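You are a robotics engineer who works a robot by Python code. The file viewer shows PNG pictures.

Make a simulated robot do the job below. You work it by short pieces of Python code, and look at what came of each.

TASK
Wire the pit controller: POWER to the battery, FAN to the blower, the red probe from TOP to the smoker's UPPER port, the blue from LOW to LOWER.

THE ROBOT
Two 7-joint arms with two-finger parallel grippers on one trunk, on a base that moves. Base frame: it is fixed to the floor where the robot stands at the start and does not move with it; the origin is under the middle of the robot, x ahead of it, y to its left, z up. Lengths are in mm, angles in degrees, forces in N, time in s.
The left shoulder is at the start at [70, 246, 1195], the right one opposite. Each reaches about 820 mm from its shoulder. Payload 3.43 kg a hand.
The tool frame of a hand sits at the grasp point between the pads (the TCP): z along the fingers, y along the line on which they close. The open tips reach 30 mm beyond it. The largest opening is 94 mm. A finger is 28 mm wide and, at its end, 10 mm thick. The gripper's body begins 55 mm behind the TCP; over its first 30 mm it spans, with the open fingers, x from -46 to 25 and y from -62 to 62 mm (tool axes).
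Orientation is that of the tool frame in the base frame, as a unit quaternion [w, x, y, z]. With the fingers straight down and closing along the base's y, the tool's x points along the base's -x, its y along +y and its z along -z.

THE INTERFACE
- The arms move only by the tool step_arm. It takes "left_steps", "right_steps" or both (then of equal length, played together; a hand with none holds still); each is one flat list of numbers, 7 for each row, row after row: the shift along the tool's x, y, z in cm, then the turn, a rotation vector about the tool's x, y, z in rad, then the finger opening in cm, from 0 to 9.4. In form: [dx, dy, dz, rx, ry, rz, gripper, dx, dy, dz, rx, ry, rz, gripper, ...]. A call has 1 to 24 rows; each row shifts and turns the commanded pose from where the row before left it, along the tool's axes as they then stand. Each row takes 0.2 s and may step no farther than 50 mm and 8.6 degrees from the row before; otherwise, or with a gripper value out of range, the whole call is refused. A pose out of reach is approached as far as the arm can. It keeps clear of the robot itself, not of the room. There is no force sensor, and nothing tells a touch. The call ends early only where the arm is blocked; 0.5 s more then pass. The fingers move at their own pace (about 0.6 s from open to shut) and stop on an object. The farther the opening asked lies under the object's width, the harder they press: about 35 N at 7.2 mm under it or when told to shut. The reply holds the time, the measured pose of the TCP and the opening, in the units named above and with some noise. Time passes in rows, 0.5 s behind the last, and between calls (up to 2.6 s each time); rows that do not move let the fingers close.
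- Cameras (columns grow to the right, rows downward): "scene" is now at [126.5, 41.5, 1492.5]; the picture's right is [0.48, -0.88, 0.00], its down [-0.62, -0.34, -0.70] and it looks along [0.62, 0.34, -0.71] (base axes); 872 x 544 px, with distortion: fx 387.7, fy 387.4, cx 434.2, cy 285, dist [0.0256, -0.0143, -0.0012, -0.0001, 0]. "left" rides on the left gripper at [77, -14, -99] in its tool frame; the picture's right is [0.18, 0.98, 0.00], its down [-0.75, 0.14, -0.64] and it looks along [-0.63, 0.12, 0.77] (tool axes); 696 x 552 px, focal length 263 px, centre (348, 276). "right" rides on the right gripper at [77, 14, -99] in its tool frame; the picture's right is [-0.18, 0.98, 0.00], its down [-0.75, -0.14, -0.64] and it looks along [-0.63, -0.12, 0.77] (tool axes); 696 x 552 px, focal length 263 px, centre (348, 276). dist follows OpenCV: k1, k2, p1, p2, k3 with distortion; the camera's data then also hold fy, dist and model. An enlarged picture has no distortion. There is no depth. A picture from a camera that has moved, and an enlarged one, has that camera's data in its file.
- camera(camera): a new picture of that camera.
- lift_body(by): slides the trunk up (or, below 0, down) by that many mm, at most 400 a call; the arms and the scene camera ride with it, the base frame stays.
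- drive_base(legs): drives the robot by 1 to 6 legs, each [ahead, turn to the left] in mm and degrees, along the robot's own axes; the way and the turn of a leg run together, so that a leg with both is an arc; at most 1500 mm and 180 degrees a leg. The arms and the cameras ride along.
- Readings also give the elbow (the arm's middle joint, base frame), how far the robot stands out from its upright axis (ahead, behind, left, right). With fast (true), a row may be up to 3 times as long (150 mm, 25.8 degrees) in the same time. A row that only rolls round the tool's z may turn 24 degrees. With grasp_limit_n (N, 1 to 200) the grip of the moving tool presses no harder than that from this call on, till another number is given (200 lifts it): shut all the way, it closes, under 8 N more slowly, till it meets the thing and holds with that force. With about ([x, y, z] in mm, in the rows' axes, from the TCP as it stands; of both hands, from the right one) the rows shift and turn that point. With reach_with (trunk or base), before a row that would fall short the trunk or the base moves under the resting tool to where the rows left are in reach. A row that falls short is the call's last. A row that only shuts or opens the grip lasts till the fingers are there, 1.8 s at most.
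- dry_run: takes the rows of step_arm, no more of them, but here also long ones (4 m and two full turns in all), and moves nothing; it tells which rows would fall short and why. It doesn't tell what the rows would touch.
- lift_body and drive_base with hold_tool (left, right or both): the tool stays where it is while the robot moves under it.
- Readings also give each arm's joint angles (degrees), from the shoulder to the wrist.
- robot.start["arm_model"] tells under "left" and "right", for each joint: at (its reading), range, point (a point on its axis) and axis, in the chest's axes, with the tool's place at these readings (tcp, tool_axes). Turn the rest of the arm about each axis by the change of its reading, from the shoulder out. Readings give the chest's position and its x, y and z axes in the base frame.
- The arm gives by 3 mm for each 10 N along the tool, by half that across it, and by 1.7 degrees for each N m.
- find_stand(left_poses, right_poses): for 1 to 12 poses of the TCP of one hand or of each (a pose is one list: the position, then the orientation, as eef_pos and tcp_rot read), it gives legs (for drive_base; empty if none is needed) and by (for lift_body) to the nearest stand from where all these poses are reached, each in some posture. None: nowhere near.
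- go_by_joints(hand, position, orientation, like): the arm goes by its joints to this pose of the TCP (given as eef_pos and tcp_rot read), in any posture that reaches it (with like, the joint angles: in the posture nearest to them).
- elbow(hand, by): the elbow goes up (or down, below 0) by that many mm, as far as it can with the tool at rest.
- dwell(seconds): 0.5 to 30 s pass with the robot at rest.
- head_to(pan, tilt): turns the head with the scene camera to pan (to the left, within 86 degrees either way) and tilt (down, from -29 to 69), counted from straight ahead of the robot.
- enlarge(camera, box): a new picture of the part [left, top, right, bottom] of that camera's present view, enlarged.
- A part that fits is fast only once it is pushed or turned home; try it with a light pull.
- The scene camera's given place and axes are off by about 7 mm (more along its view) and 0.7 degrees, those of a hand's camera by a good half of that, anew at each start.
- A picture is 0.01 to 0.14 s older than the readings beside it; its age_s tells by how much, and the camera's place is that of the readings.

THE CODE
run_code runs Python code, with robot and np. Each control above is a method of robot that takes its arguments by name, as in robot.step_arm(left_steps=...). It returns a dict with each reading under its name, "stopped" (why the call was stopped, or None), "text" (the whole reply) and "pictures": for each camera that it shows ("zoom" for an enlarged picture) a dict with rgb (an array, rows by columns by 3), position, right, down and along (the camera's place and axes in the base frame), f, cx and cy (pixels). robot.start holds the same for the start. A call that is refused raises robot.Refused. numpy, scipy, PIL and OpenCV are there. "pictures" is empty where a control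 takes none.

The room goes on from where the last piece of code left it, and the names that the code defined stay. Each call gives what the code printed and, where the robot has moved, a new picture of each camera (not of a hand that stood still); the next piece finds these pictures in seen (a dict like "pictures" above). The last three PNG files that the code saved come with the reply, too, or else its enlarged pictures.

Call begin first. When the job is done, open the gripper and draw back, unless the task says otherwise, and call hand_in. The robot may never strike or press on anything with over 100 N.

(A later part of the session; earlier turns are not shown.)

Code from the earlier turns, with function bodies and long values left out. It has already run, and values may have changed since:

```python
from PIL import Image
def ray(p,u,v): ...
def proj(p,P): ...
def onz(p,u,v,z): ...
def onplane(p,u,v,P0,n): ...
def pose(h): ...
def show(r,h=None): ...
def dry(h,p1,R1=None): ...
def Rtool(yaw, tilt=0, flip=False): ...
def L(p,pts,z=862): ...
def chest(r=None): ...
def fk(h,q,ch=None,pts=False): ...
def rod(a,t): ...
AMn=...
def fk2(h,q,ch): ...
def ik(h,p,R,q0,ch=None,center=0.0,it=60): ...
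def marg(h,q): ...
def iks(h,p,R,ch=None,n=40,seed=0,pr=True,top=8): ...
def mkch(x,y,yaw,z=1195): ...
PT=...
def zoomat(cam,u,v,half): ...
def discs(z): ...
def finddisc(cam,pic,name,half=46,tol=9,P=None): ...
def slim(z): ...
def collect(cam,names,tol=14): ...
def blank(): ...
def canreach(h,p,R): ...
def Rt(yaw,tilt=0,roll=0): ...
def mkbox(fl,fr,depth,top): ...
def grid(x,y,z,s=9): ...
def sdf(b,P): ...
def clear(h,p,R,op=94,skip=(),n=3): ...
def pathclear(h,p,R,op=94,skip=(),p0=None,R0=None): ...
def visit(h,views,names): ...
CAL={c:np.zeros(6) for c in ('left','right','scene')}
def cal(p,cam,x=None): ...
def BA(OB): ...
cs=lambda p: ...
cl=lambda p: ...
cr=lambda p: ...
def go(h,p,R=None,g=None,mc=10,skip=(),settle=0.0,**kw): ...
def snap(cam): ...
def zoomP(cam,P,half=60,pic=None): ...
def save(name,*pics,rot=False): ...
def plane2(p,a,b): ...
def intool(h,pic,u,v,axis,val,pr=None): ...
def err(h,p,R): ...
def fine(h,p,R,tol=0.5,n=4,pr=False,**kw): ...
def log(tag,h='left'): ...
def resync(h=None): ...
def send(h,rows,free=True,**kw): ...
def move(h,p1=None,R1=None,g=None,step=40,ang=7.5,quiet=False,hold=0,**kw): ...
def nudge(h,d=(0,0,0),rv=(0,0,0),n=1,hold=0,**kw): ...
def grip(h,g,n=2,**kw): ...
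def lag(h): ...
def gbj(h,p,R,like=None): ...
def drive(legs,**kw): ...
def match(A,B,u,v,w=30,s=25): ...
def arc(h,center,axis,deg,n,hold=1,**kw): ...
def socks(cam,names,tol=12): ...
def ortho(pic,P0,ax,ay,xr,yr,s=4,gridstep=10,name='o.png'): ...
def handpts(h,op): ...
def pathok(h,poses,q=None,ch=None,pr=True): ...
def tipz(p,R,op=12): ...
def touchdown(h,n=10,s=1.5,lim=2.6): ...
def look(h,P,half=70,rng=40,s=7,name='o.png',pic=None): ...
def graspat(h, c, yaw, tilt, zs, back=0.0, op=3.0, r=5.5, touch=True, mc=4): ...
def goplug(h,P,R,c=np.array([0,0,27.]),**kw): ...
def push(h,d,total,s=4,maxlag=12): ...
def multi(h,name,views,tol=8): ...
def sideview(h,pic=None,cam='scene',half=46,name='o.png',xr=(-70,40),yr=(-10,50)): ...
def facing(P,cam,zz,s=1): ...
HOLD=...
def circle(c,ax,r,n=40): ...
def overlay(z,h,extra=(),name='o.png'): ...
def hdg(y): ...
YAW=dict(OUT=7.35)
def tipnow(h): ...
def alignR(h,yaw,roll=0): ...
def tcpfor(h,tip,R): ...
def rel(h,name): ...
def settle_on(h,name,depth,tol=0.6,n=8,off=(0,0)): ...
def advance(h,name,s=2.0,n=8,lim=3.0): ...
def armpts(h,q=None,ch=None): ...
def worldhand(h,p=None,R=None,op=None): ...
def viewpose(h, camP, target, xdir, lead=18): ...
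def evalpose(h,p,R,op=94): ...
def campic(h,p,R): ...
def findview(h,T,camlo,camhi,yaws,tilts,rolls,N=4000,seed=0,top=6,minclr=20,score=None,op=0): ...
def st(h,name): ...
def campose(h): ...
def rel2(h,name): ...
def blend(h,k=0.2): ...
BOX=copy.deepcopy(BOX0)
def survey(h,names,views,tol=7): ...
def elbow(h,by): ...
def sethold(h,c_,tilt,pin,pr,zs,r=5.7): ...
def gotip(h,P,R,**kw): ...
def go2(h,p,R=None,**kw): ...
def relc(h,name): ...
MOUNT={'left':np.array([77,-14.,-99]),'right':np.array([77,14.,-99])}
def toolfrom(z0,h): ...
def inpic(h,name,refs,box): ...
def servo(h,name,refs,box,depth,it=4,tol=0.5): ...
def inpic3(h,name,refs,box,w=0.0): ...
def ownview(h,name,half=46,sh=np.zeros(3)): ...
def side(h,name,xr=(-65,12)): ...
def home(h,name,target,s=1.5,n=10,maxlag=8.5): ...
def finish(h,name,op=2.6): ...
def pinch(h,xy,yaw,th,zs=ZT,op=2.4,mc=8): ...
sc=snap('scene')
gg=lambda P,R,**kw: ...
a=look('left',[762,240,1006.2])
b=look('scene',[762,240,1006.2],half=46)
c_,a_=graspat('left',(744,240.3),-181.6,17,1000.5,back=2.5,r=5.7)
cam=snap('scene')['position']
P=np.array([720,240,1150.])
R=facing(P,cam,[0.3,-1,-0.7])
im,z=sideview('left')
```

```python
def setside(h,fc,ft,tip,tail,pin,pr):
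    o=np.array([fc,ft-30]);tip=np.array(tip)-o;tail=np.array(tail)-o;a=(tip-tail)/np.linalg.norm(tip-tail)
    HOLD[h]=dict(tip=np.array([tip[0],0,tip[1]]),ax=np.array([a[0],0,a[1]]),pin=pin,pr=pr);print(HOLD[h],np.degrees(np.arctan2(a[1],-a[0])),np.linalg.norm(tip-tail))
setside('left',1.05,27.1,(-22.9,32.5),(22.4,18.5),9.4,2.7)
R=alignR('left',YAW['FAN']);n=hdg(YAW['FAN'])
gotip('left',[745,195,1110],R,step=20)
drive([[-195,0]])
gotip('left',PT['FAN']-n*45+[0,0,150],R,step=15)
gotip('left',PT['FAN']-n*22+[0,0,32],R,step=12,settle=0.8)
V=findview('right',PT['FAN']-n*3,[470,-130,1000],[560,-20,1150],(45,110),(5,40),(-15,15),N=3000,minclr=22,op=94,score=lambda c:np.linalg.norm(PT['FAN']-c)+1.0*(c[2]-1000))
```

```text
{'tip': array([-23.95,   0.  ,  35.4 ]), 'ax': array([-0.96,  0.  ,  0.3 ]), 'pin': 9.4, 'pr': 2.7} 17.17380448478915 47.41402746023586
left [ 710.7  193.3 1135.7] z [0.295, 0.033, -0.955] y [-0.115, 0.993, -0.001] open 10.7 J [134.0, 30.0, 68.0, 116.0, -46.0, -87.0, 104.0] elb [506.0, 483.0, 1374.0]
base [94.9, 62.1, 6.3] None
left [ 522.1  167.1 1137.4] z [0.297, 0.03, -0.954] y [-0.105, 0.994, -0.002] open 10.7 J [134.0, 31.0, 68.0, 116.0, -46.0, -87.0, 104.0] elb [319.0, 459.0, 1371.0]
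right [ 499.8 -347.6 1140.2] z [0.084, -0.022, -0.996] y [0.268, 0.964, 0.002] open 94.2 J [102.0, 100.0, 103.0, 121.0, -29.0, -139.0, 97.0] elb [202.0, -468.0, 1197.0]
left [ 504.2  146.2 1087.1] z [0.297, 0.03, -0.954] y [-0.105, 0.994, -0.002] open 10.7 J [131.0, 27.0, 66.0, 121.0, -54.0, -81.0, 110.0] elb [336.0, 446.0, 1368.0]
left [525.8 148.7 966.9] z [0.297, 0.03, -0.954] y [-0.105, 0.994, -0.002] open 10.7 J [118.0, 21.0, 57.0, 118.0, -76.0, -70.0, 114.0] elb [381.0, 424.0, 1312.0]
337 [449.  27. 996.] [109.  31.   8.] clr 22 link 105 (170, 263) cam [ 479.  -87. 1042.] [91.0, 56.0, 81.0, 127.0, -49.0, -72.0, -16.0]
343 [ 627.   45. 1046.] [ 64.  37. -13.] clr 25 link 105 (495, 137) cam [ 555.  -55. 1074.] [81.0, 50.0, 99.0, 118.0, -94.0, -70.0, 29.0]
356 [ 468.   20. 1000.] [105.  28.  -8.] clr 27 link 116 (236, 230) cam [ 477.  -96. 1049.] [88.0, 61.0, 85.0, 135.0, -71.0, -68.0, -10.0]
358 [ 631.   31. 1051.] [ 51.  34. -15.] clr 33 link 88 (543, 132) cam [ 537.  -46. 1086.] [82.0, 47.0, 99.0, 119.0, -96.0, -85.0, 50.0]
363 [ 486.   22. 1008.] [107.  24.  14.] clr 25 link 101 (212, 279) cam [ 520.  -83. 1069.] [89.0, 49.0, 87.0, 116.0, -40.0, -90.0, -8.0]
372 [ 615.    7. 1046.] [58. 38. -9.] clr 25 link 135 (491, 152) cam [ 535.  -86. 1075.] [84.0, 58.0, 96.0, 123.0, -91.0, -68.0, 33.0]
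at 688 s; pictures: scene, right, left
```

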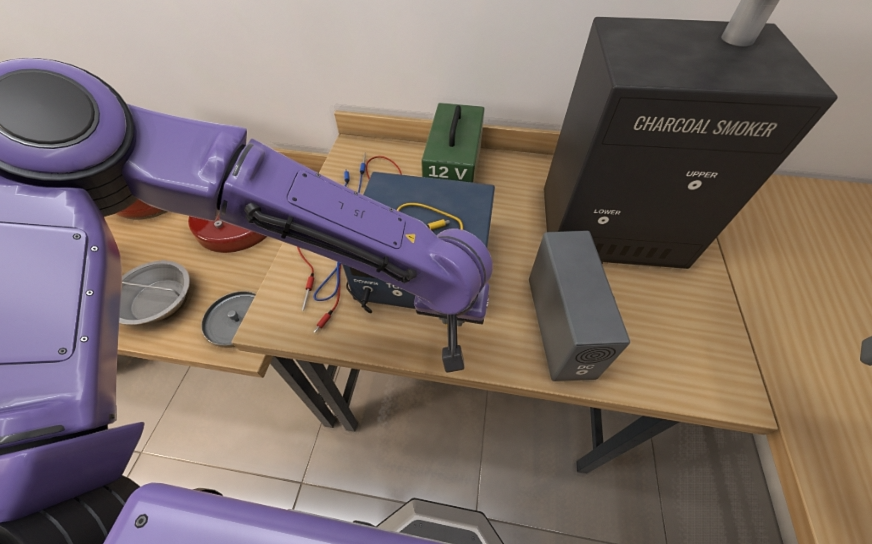

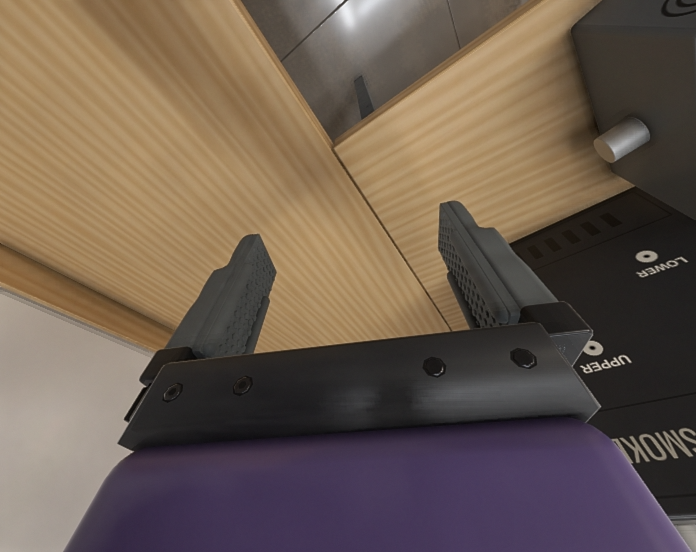

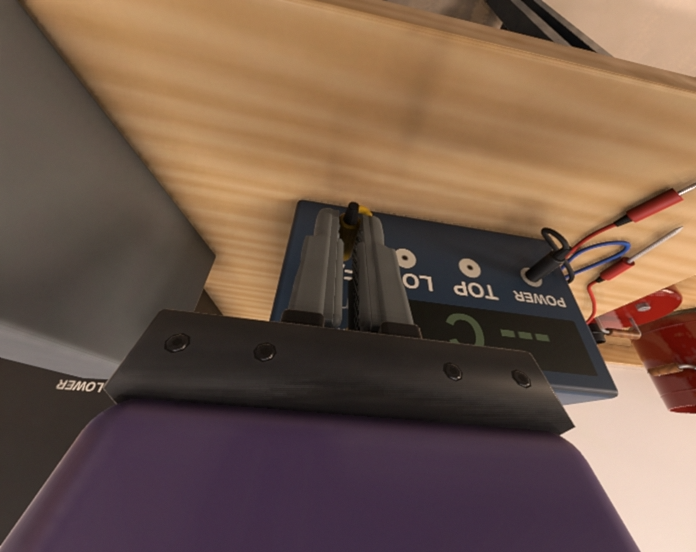

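```python
go2('right',[490,-180,1130],Rt(40,15))
go2('right',[455,-10,1090],Rt(100,28,5))
go2('right',[449,22,998],Rt(109,31,8),settle=0.8,step=15)
zr=zoomP('right',PT['FAN']-n*20+[0,0,25],75)
save('a.png',zr,rot=True)
```

```text
right [ 488.8 -181.5 1131. ] z [0.196, 0.162, -0.967] y [-0.644, 0.765, -0.002] open 94.2 J [110.0, 90.0, 95.0, 137.0, -38.0, -113.0, 53.0] elb [252.0, -462.0, 1212.0]
right [ 453.9  -10.4 1089. ] z [-0.157, 0.446, -0.881] y [-0.981, -0.175, 0.086] open 94.2 J [96.0, 65.0, 95.0, 133.0, -39.0, -86.0, -1.0] elb [367.0, -408.0, 1219.0]
right [449.   22.  997.5] z [-0.28, 0.449, -0.848] y [-0.936, -0.324, 0.137] open 94.2 J [85.0, 57.0, 88.0, 128.0, -49.0, -77.0, -14.0] elb [397.0, -382.0, 1180.0]
at 697 s; pictures: scene, right, a.png
```

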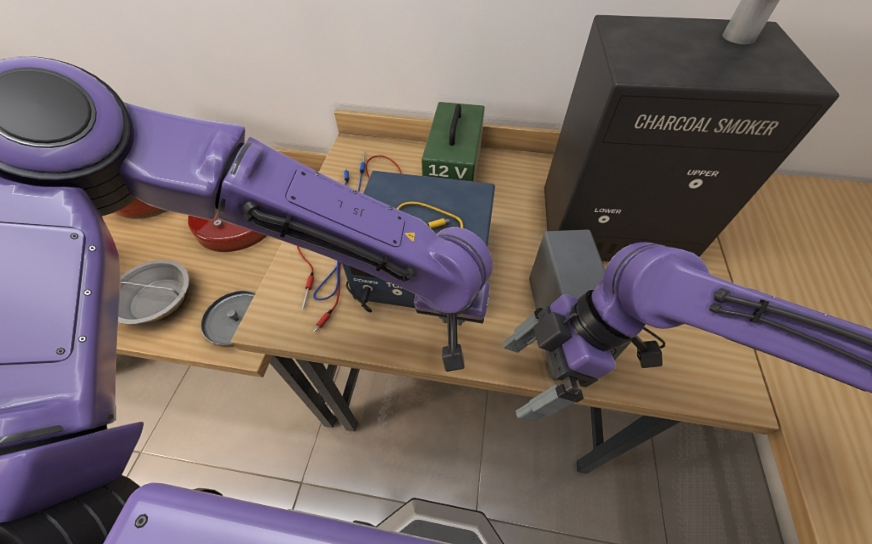

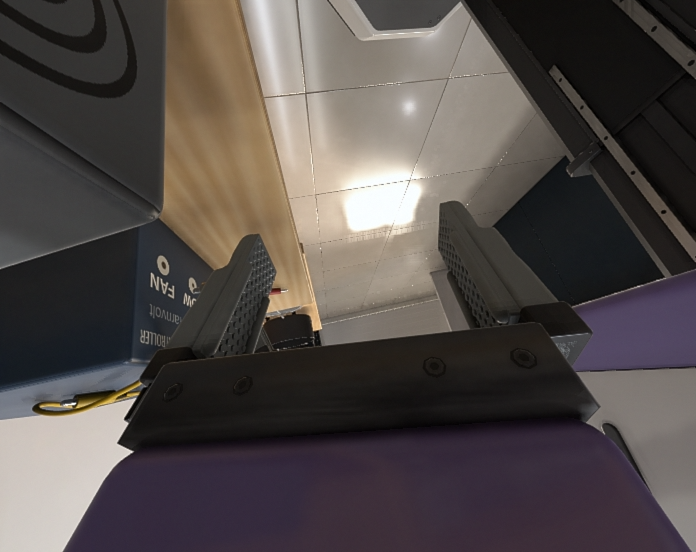

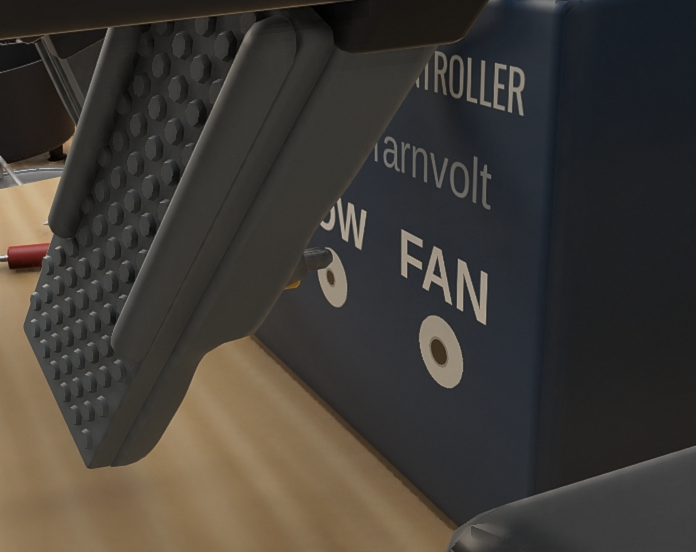

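```python
grip('right',0,1)
gotip('left',PT['FAN']-n*16+[0,0,8],R,step=6,mc=4)
gotip('left',PT['FAN']-n*10,R,step=4,mc=4,settle=0.8)
print('cmd',relc('left','FAN'),'meas',rel('left','FAN'))
zr=zoomP('right',PT['FAN']-n*20+[0,0,35],70)
a=side('right','FAN');im,z=ownview('left','FAN')
e=inpic3('left','FAN',['TOP','LOW'],[370,170,560,320])
save('o.png',dict(rgb=np.rot90(zr['rgb'],2)),dict(rgb=a),dict(rgb=im))
```

```text
opening 0.0
left [530.8 151.1 944.9] z [0.297, 0.03, -0.954] y [-0.105, 0.994, -0.002] open 10.7 J [115.0, 20.0, 55.0, 116.0, -79.0, -68.0, 114.0] elb [388.0, 422.0, 1297.0]
left [538.7 151.4 935.9] z [0.297, 0.03, -0.954] y [-0.105, 0.994, -0.002] open 10.7 J [113.0, 20.0, 55.0, 114.0, -81.0, -68.0, 113.0] elb [393.0, 420.0, 1292.0]
cmd [-10.03  -0.03  -0.  ] meas [-10.03  -0.18  -0.21]
too few
at 702 s; pictures: scene, right, left, o.png
```

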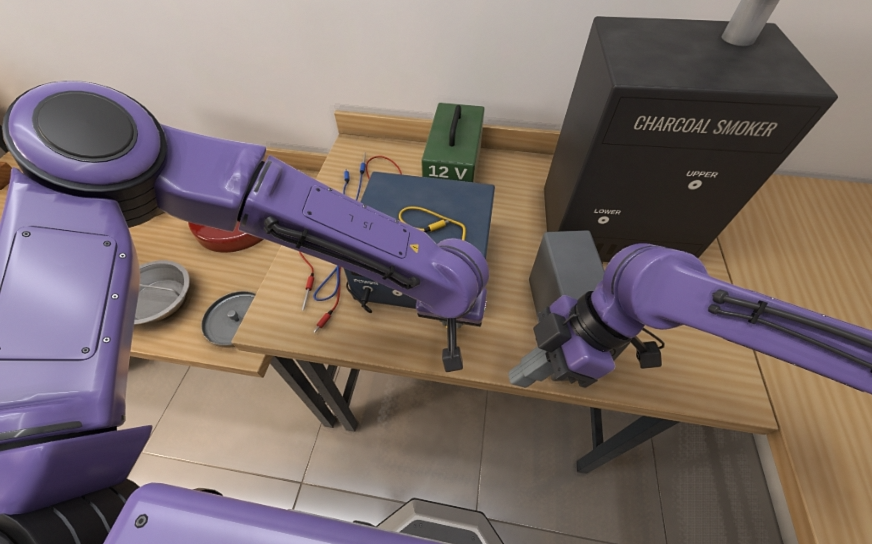

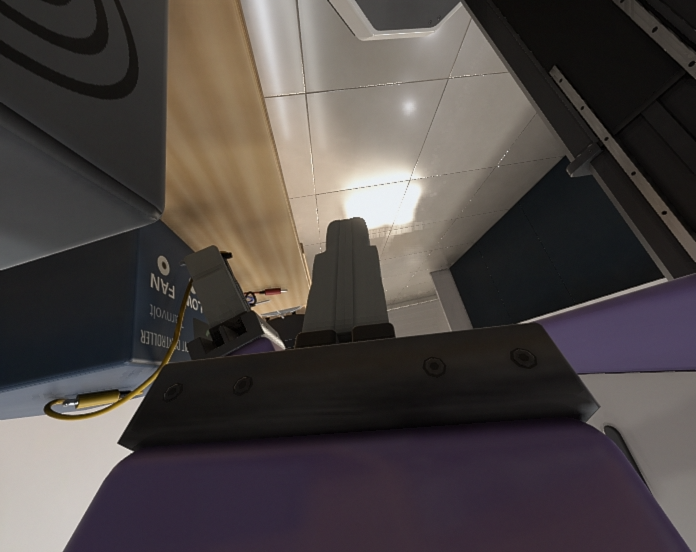

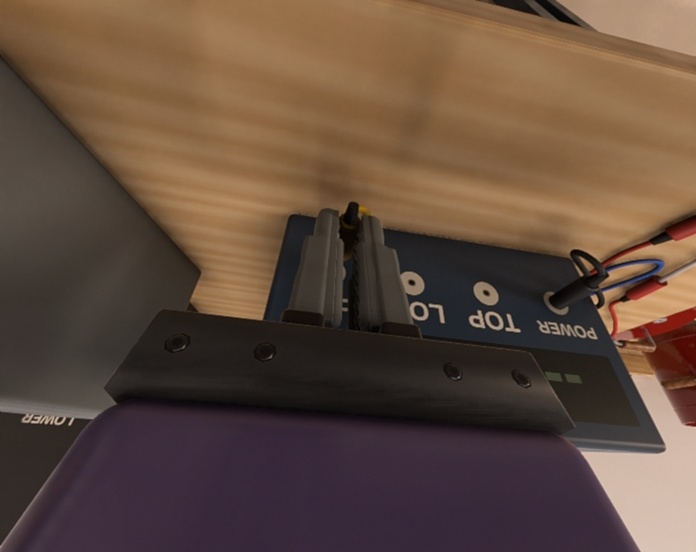

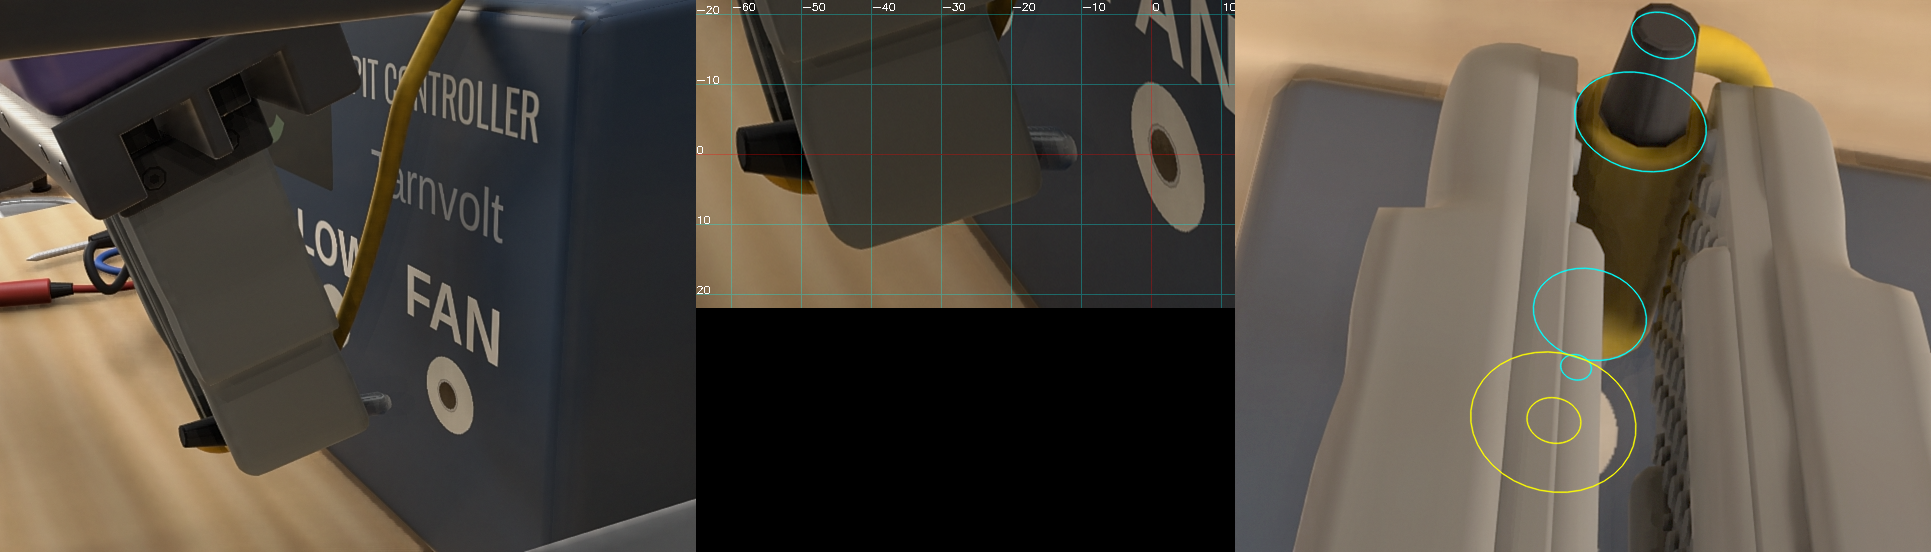

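```python
e=rel2('left','FAN');print(e)
def adj(h,name,dn,dl,dz):
    n=hdg(YAW[name]);l=np.array([-n[1],n[0],0]);nudge(h,n*dn+l*dl+[0,0,dz],n=max(2,int(abs(dn)/3)),hold=3,free=False)
def check(h,o,name,xr=(-65,12)):
    print('cmd',relc(h,name),'meas',rel(h,name),'cam',rel2(h,name))
    a=side(o,name,xr);im,z=ownview(h,name);c=snap(o)['position'];n=hdg(YAW[name]);d=(PT[name]-c)@np.column_stack([n,[-n[1],n[0],0],[0,0,1]]);print('per mm lateral: back',round(d[0]/d[1],2),'up',round(-d[2]/d[1],2))
    save('o.png',dict(rgb=a),dict(rgb=im[180:,150:550]))
adj('left','FAN',6,-(2.5+e[1]),0.4)
check('left','right','FAN')
```

```text
[-11.03  -0.44   0.33]
cmd [-4.03 -2.09  0.4 ] meas [-3.88 -2.81  3.59] cam [-6.92 -2.38  0.18]
per mm lateral: back 0.55 up 0.57
at 703 s; pictures: scene, left, o.png
```

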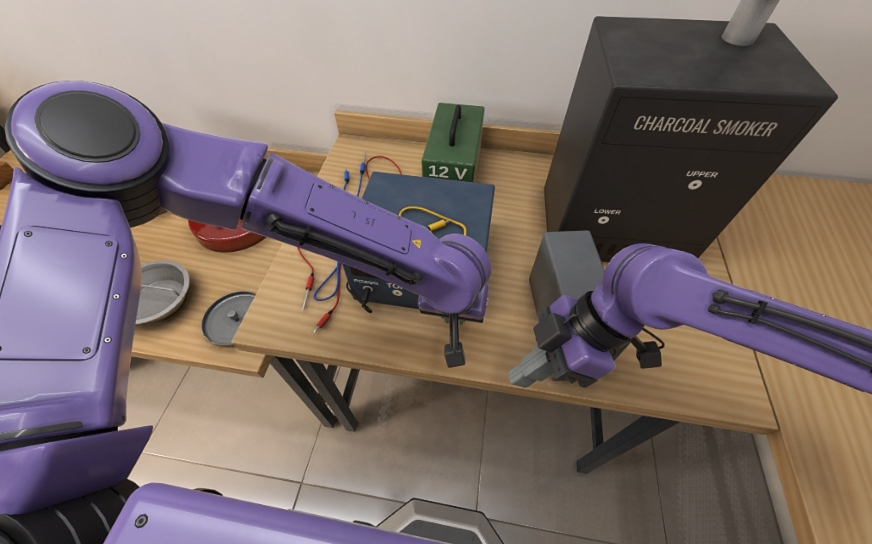

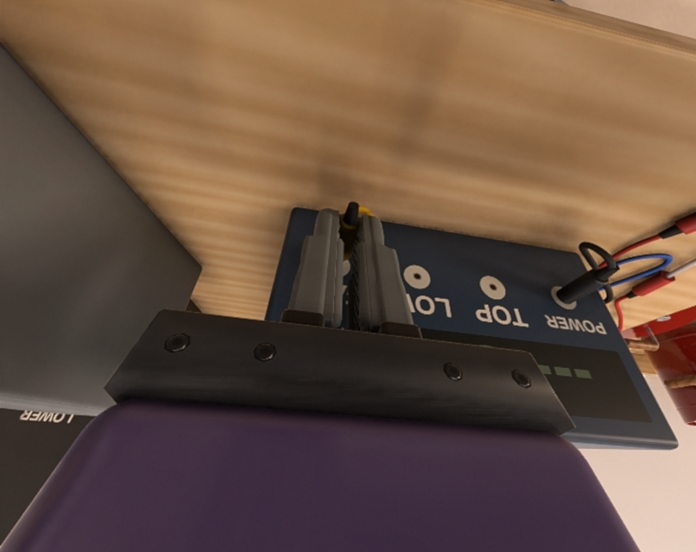

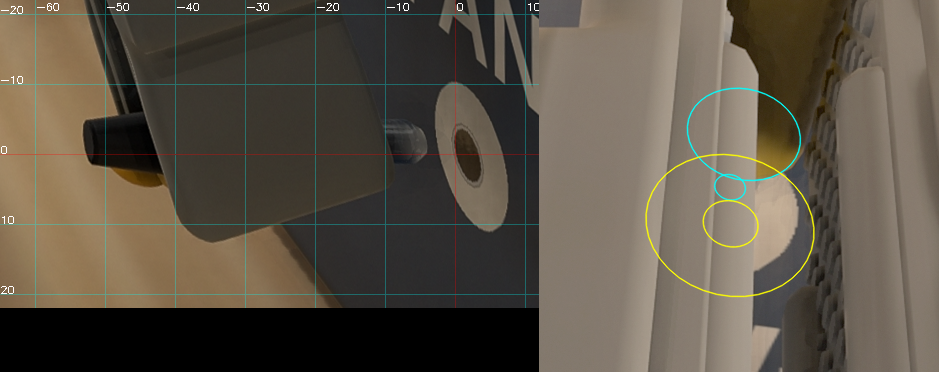

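```python
adj('left','FAN',1.5,0,-1.6)
a=side('right','FAN')
for i in range(4):
    nudge('left',n*2,hold=2,free=False);st('left','FAN')
b=side('right','FAN')
save('o.png',dict(rgb=a),dict(rgb=b))
```

```text
rel [-1.37 -2.82 -1.21] lag [0.92 0.62 0.11] rot [0.07 0.18 0.11] 10.7
rel [ 0.57 -1.62 -2.11] lag [ 0.98 -0.57  1.01] rot [0.07 0.18 0.11] 10.7
rel [ 1.08 -1.64 -1.91] lag [ 2.47 -0.62  0.81] rot [0.18 0.19 0.12] 10.7
rel [ 3.1  -2.46  0.59] lag [ 2.45  0.2  -1.69] rot [0.18 0.19 0.12] 10.7
at 707 s; pictures: scene, left, o.png
```

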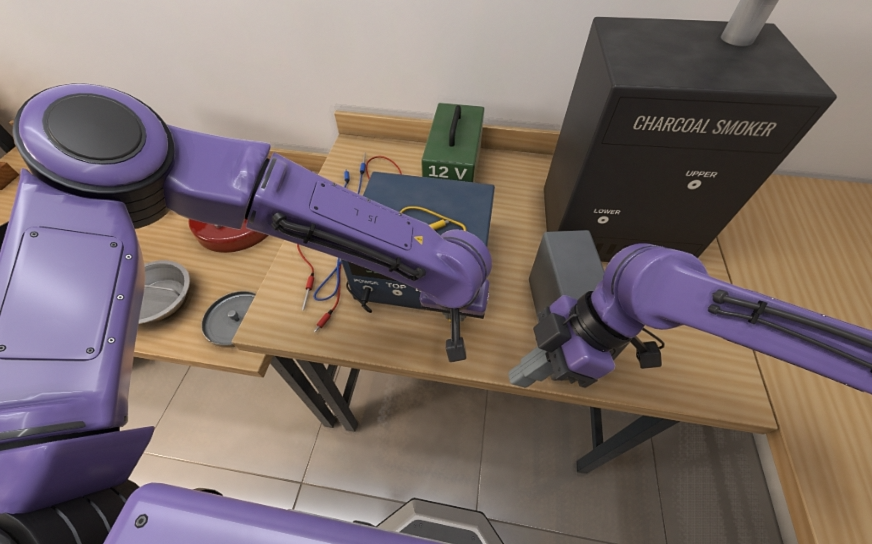

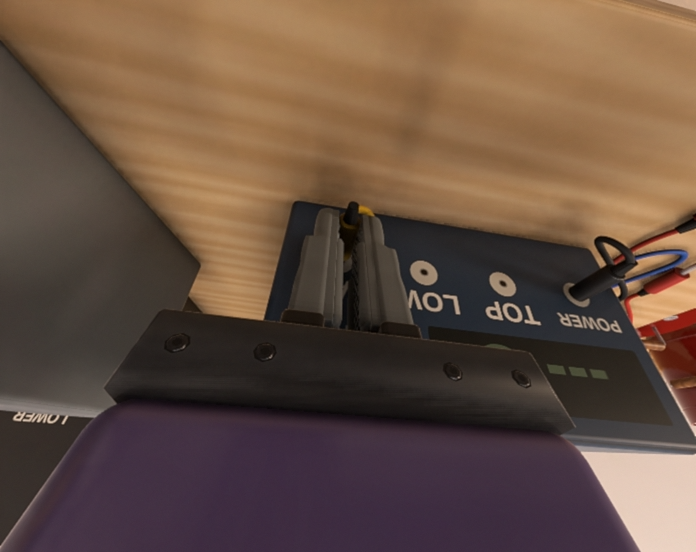

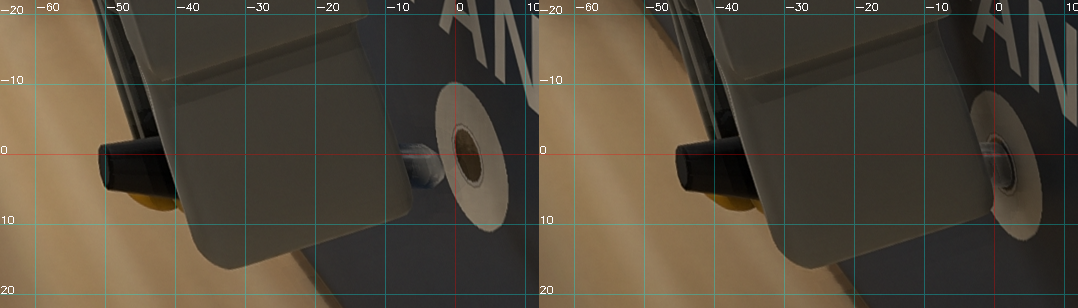

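```python
home('left','FAN',10,n=12,maxlag=10)
print(rel('left','FAN'))
if rel('left','FAN')[0]>7: finish('left','FAN')
a=side('right','FAN')
save('o.png',dict(rgb=a))
```

```text
rel [ 3.5  -2.5   0.59] lag [ 3.55  0.24 -1.69] rot [0.18 0.19 0.12] 10.7
rel [ 4.5  -2.05 -0.38] lag [ 4.   -0.15 -0.79] rot [0.07 0.07 0.11] 10.7
rel [ 4.82 -2.31 -0.49] lag [ 5.02  0.01 -0.89] rot [ 0.19 -0.28  0.24] 10.7
rel [ 4.37 -2.67  0.08] lag [ 6.86  0.37 -1.59] rot [ 0.2  -0.51  0.24] 10.7
rel [ 6.35 -3.77  0.78] lag [ 6.38  1.59 -2.29] rot [ 0.1  -0.51  0.11] 10.7
rel [10.09 -2.72  1.28] lag [ 4.14  0.49 -2.79] rot [ 0.09 -0.52  0.22] 10.7
rel [10.39 -2.7   1.28] lag [ 5.34  0.52 -2.79] rot [ 0.1  -0.51  0.11] 10.7
rel [10.48 -2.81  1.28] lag [ 6.75  0.63 -2.79] rot [ 0.1  -0.51  0.11] 10.7
[10.48 -2.81  1.28]
rel [10.47 -2.65  1.32] lag [-1.22  0.4  -2.49] rot [0.19 0.07 0.12] 10.7
rel [10.44 -2.79  1.21] lag [ 5.98  0.43 -2.79] rot [ 0.32 -0.62  0.25] 10.7
rel [10.41 -2.69  1.36] lag [ 1.29  0.5  -2.59] rot [ 0.08 -0.04  0.11] 10.7
opening 25.3
at 720 s; pictures: scene, left, o.png
```

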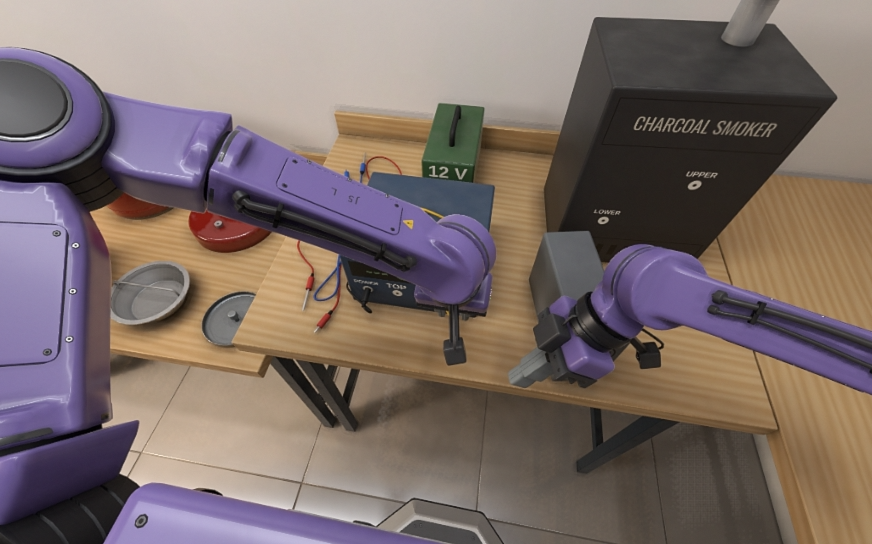

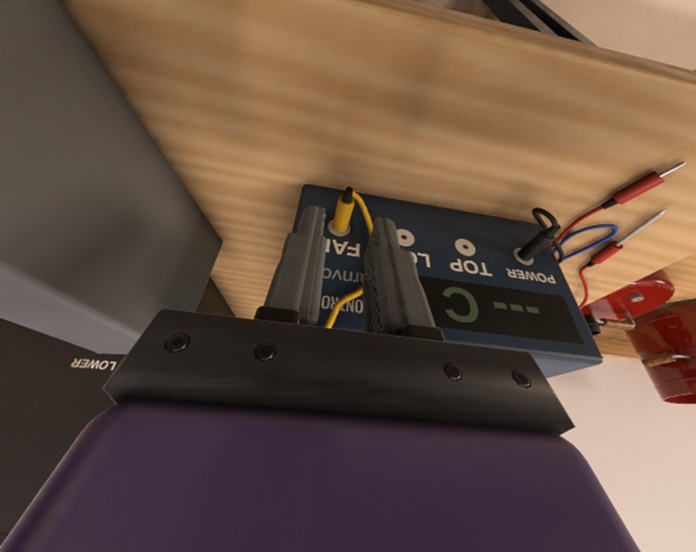

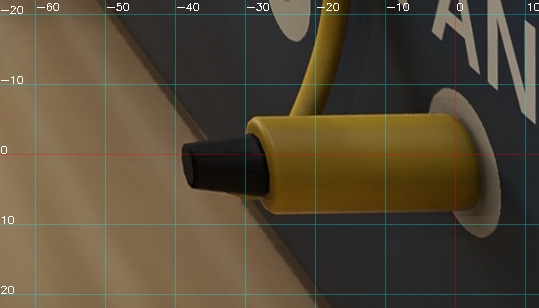

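```python
go2('left',[520,170,1090],Rt(0,12))
go2('right',[440,-20,1090],Rt(90,25))
go2('right',[440,-130,1060],Rt(40,10),g=7.0)
sc=snap('scene');z=zoomP('scene',[511,-69,901],46,sc)
for d in discs(z): print(onz(z,d[6],d[7],900.9),d)
cand=[onz(z,d[6],d[7],900.9) for d in discs(z)];PT['DC']=min(cand,key=lambda P:np.linalg.norm(P-[511,-69,901]));YAW['DC']=19.4
for p,R_ in [([455,-88,945],Rt(19,10)),([450,-120,945],Rt(55,10)),([445,-50,945],Rt(-15,10))]: print(canreach('right',p,R_),clear('right',p,R_,70))
go2('left',[660,225,1080],Rt(-55,5),settle=0.8)
a=look('left',[675,220,1006.2]);b=look('scene',[675,220,1006.2],half=46)
Image.fromarray(np.hstack([a,b])).save('o.png')
```

```text
left [ 521.2  167.7 1088.4] z [0.205, 0.002, -0.979] y [-0.002, 1.0, 0.002] open 25.6 J [128.0, 30.0, 66.0, 116.0, -49.0, -84.0, 96.0] elb [339.0, 458.0, 1353.0]
right [ 439.4  -18.8 1087.7] z [0.002, 0.42, -0.908] y [-1.0, -0.004, -0.004] open 0.0 J [100.0, 69.0, 95.0, 141.0, -48.0, -85.0, 13.0] elb [350.0, -418.0, 1219.0]
right hand would fall short: row 1, 2, 3 (row 1: joint 4 at its end (1 is at the shoulder); short by 11.0 mm and 5.0 degrees; the last pose is in reach with the trunk moved by -100.0 mm; with reach_with the robot looks for a place from which the rows are in reach)
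Traceback (most recent call last):
  File "code119", line 4, in <module>
    go2('right',[440,-130,1060],Rt(40,10),g=7.0)
    ~~~^^^^^^^^^^^^^^^^^^^^^^^^^^^^^^^^^^^^^^^^^
  File "code95", line 9, in go2
    return go(h,p,R,**kw)
  File "code29", line 8, in go
    if 'short' in t: raise Exception('unreachable')
                     ^^^^^^^^^^^^^^^^^^^^^^^^^^^^^^
Exception: unreachable
at 722 s; pictures: scene, right, left
```

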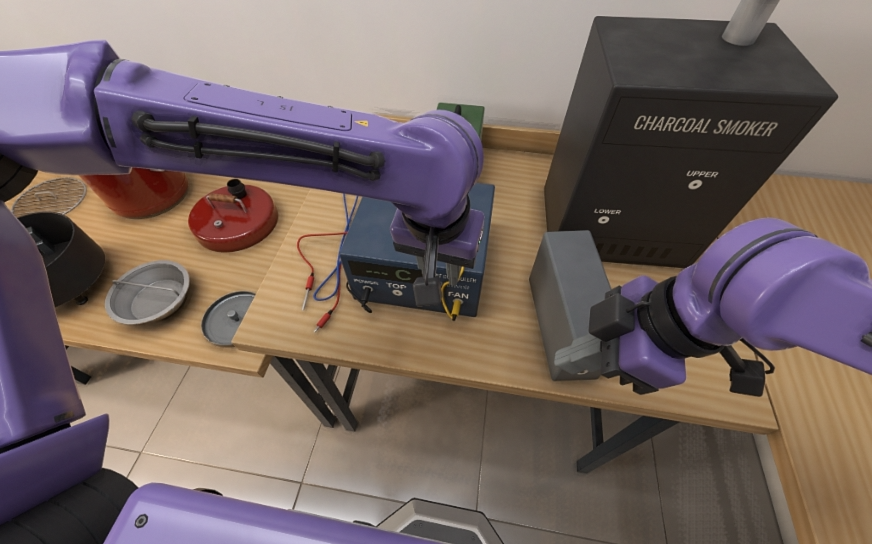

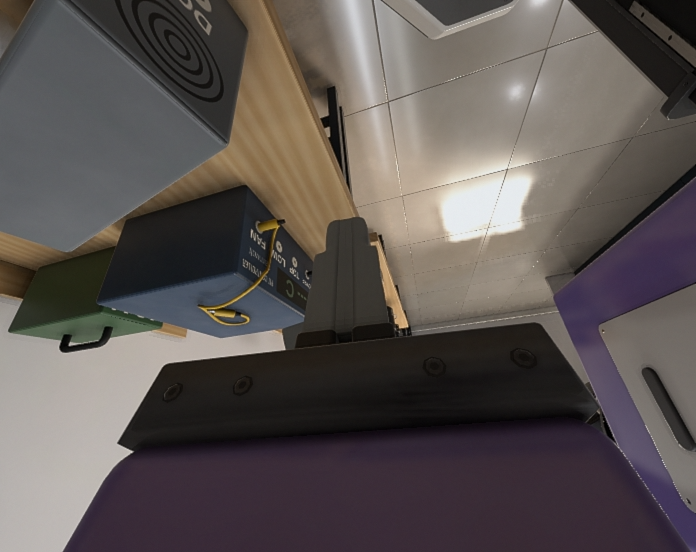

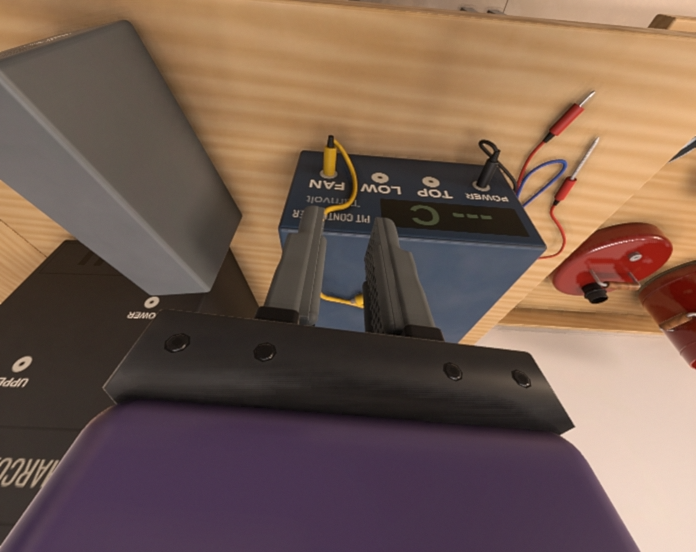

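```python
import inspect
print(PT,YAW,HOLD,MOUNT,CAL)
print({k:(v['c'].round(),v['h'].round()) for k,v in BOX.items()})
p=snap('scene');save('s.png',p)
```

```text
{'POWER': array([564.17, 320.75, 909.49]), 'TOP': array([570.09, 265.87, 909.49]), 'LOW': array([576.  , 210.99, 909.49]), 'FAN': array([581.91, 156.1 , 909.49]), 'DC': array([507.72, -70.09, 900.94]), 'LOWER': array([783.  , -61.08, 979.28]), 'UPPER': array([ 801.05, -168.94, 1070.38]), 'OUT': array([847.24, 248.34, 910.24])} {'OUT': 7.35, 'POWER': 6.15, 'TOP': 6.15, 'LOW': 6.15, 'FAN': 6.15} {'left': {'tip': array([-23.95,   0.  ,  35.4 ]), 'ax': array([-0.96,  0.  ,  0.3 ]), 'pin': 9.4, 'pr': 2.7}} {'left': array([ 77. , -15.3, -99. ]), 'right': array([ 77.,  14., -99.])} {'left': array([ 1.87, -0.41,  3.18, -0.36,  0.1 , -0.1 ]), 'right': array([-0.72, -1.96,  3.19,  0.42,  0.11, -0.27]), 'scene': array([  1.37,  -4.12, -10.27,  -0.04,  -0.37,  -0.13])}
{'ctl': (array([680., 250., 930.]), array([108., 118.,  71.])), 'batt': (array([952., 262., 926.]), array([106.,  55.,  66.])), 'smoker': (array([ 899., -113., 1040.]), array([106., 139., 181.])), 'blower': (array([615., -33., 928.]), array([109.,  43.,  69.])), 'table': (array([785., 115., 839.]), array([320., 453.,  20.])), 'wall': (array([1165.,  131., 1430.]), array([ 50., 579., 570.])), 'handle': (array([956., 261., 941.]), array([55.,  6., 82.]))}
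at 722 s; pictures: s.png
```

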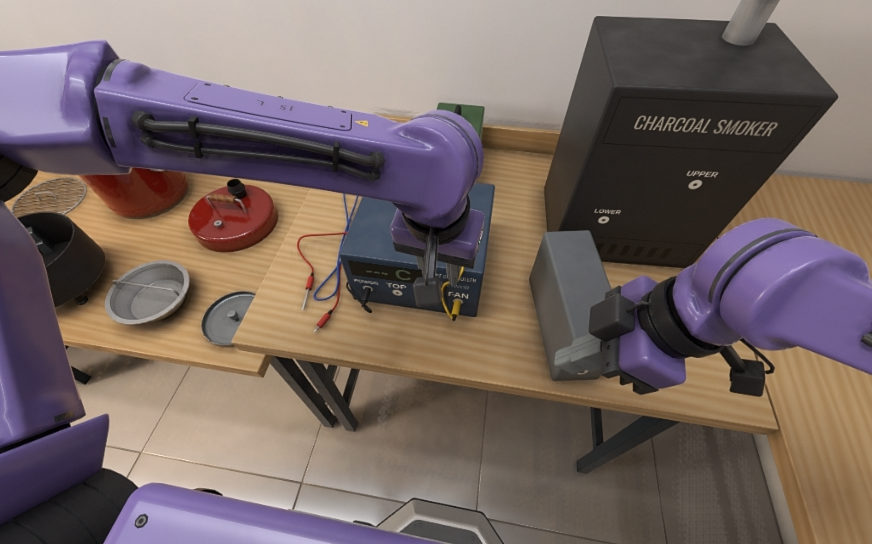

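```python
drive([[-70,0]])
PT['DC']=np.array([510.5,-69,900.9]);YAW['DC']=19.4
n=hdg(19.4);l=np.array([-n[1],n[0],0])
T=PT['DC']-n*1
res=findview('right',T,T-[150,60,-20],T+[-50,60,120],(-20,60),(0,60),(-15,15),N=2500,top=8)
```

```text
base [25.7, 54.2, 6.3] None
left [ 448.3  160.2 1088.9] z [0.207, 0.004, -0.978] y [-0.002, 1.0, 0.004] open 25.6 J [128.0, 31.0, 66.0, 116.0, -49.0, -84.0, 96.0] elb [267.0, 451.0, 1349.0]
right [ 366.1  -28.5 1088.4] z [-0.001, 0.42, -0.908] y [-1.0, -0.004, -0.001] open 0.0 J [100.0, 69.0, 95.0, 141.0, -48.0, -85.0, 13.0] elb [275.0, -430.0, 1221.0]
143 [462.   5. 961.] [53. 58. -4.] clr 26 link 124 (104, 136) cam [376. -87. 947.] [61.0, 70.0, 90.0, 138.0, -152.0, -37.0, 60.0]
149 [ 490. -144.  953.] [-11.  58.   8.] clr 30 link 150 (484, 103) cam [ 371. -104.  942.] [74.0, 73.0, 72.0, 143.0, -151.0, -96.0, 141.0]
150 [ 482. -135.  965.] [-18.  60.  -8.] clr 29 link 135 (510, 118) cam [368. -86. 946.] [77.0, 59.0, 72.0, 140.0, -125.0, -130.0, 151.0]
150 [ 512. -152.  964.] [ -6.  45. -11.] clr 25 link 119 (553, 123) cam [ 390. -121.  976.] [86.0, 67.0, 73.0, 137.0, -121.0, -102.0, 119.0]
153 [480.  23. 958.] [ 31.  57. -11.] clr 31 link 127 (113, 118) cam [368. -32. 945.] [70.0, 52.0, 80.0, 136.0, -153.0, -81.0, 96.0]
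154 [ 485. -155.  922.] [-20.  35.  14.] clr 32 link 130 (510, 156) cam [ 373. -110.  961.] [82.0, 77.0, 72.0, 139.0, -128.0, -79.0, 131.0]
157 [ 483. -149.  962.] [-12.  60.  -3.] clr 38 link 150 (525, 109) cam [ 365. -110.  945.] [76.0, 69.0, 71.0, 143.0, -142.0, -111.0, 140.0]
157 [ 488. -150.  913.] [-6. 45.  5.] clr 24 link 133 (507, 210) cam [ 365. -124.  930.] [75.0, 75.0, 72.0, 139.0, -143.0, -80.0, 123.0]
at 725 s; pictures: scene, right, left
```

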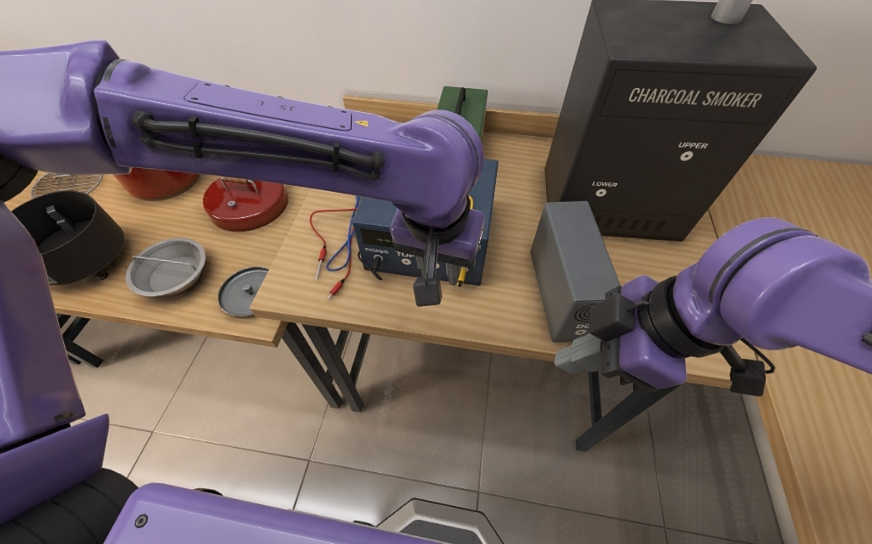

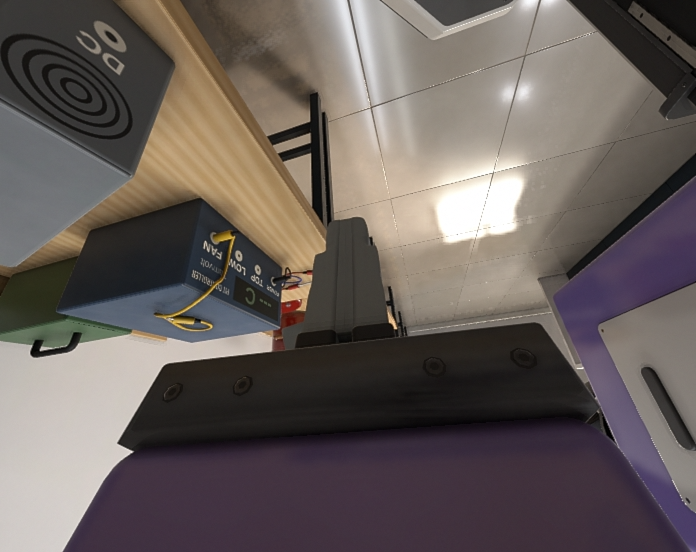

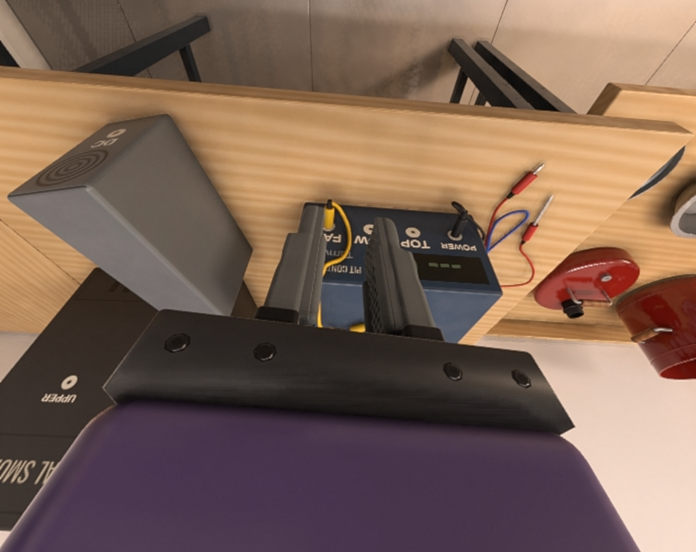

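```python
T=PT['DC']-n*12
c0=PT['DC']-n*25-l*150
def sc(c):
    d=c-T; return np.linalg.norm(d)+3*abs(d@n+10)+1.5*abs(d[2])
res=findview('right',T,c0-[50,50,5],c0+[50,50,90],(40,170),(0,60),(-30,30),N=5000,top=8,score=sc)
```

```text
150 [ 423. -132.  929.] [151.  60. -23.] clr 20 link 88 (100, 138) cam [ 529. -198.  908.] [68.0, 64.0, 89.0, 94.0, -6.0, -108.0, -104.0]
189 [ 424. -116.  899.] [144.  48. -27.] clr 24 link 89 (141, 203) cam [ 514. -204.  901.] [65.0, 71.0, 89.0, 105.0, -24.0, -81.0, -112.0]
197 [ 428. -173.  940.] [161.  59. -28.] clr 39 link 117 (50, 61) cam [ 544. -219.  921.] [72.0, 65.0, 87.0, 90.0, 1.0, -123.0, -107.0]
203 [ 422. -150.  896.] [162.  35. -11.] clr 25 link 67 (61, 230) cam [ 530. -207.  931.] [70.0, 68.0, 90.0, 106.0, -37.0, -99.0, -96.0]
209 [436. -79. 870.] [150.  16. -27.] clr 23 link 66 (178, 225) cam [ 500. -170.  930.] [64.0, 72.0, 88.0, 122.0, -75.0, -56.0, -90.0]
211 [ 426. -119.  865.] [160.  20. -28.] clr 43 link 82 (98, 221) cam [ 510. -196.  918.] [65.0, 75.0, 88.0, 116.0, -57.0, -64.0, -113.0]
212 [420. -98. 868.] [149.  26. -21.] clr 31 link 61 (100, 248) cam [ 500. -183.  916.] [65.0, 71.0, 89.0, 117.0, -58.0, -67.0, -95.0]
213 [ 446. -186.  890.] [160.  38. -18.] clr 41 link 114 (107, 247) cam [ 553. -249.  915.] [70.0, 69.0, 88.0, 97.0, -28.0, -101.0, -109.0]
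at 725 s; pictures: none, as the robot has not moved
```

```python
go2('right',[450,-250,1060],Rt(120,35))
n=hdg(19.4);l=np.array([-n[1],n[0],0]);D=PT['DC']
views=[(D-n*45+l*0+[0,0,130],Rt(19.4,17)),(D-n*45+[0,0,40],Rt(19.4,17)),(D-n*45+l*50+[0,0,30],Rt(10,25)),(D-n*45-l*45+[0,0,30],Rt(25,25)),(D-n*40+[0,0,60],Rt(19.4,45))]
print(pathok('left',views))
for p,R in views: print(clear('left',p,R,26), proj(cal(campic('left',p,R),'left'),D))
```

```text
right [ 449.6 -249.6 1059.1] z [-0.287, 0.498, -0.818] y [-0.866, -0.5, -0.0] open 0.0 J [95.0, 88.0, 88.0, 108.0, -16.0, -115.0, -53.0] elb [192.0, -465.0, 1197.0]
[ 468.05  -83.95 1030.9 ] [120.0, -22.0, 66.0, 73.0, -44.0, -84.0, 124.0] 1
[468.05 -83.95 940.9 ] [102.0, -22.0, 66.0, 71.0, -62.0, -85.0, 130.0] 1
[451.45 -36.79 930.9 ] [107.0, -14.0, 62.0, 91.0, -76.0, -78.0, 134.0] 9
fail at [ 483.   -126.39  930.9 ] 0.5 [ 99. -22.  66.  75. -73. -88. 137.]
False
[(26.9, 'finger', 'blower'), (101.5, 'body', 'blower'), (141.2, 'finger', 'table')] [343.89 174.38]
[(24.3, 'body', 'blower'), (24.9, 'finger', 'blower'), (53.2, 'finger', 'table')] [335.76 256.16]
[(24.3, 'finger', 'blower'), (31.5, 'body', 'blower'), (48.0, 'finger', 'table')] [273.34 252.77]
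[(23.2, 'finger', 'blower'), (30.8, 'body', 'blower'), (39.7, 'finger', 'table')] [392.38 268.39]
[(11.4, 'finger', 'blower'), (63.7, 'body', 'blower'), (71.5, 'finger', 'table')] [348.04 181.42]
at 727 s; pictures: scene, right
```

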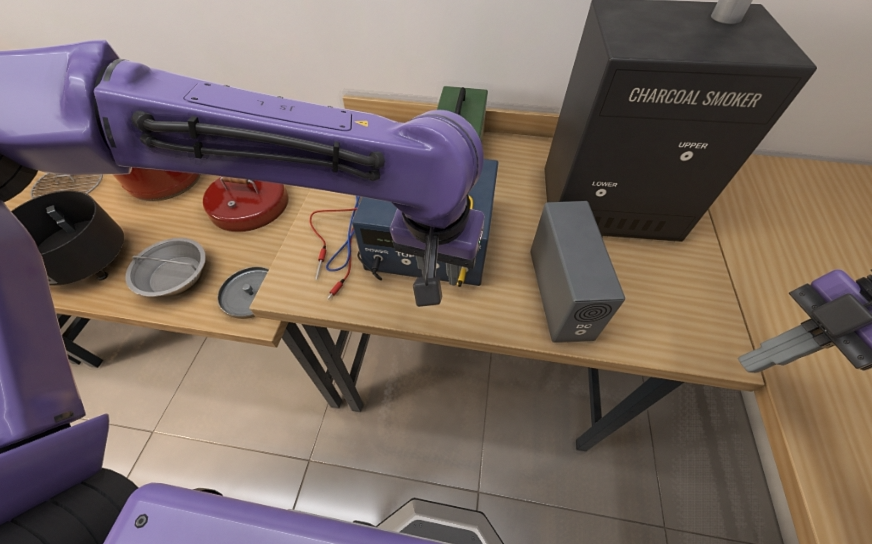

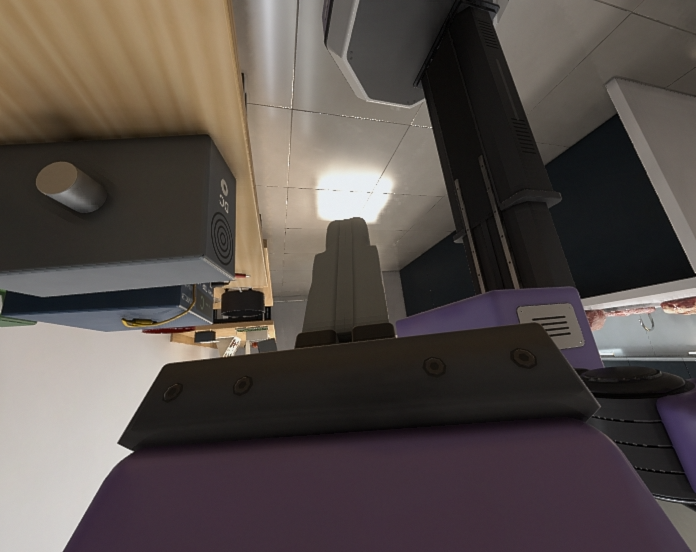

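```python
print(AMn['left']['rg'])
pr_=snap('right')
# nozzle: base on the blower's right face
nb=hdg(19.4);lb=np.array([-nb[1],nb[0],0])
B=onplane(pr_,88,196,PT['DC']-lb*42.5,lb);print(B,(B-PT['DC'])@nb)
o,d=ray(pr_,59,179)
# tip on the line B - s*lb
ss=np.linspace(0,120,121);e=[np.linalg.norm(np.cross(B-s*lb-o,d)) for s in ss];print(ss[np.argmin(e)],min(e))
```

```text
[[ -66.  170.]
 [ -23.  147.]
 [-147.  147.]
 [   2.  144.]
 [-164.  164.]
 [-164.  164.]
 [-172.  172.]]
[631.59 -71.42 927.9 ] 113.40918464333447
26.0 0.7240119071766887
at 727 s; pictures: none, as the robot has not moved
```

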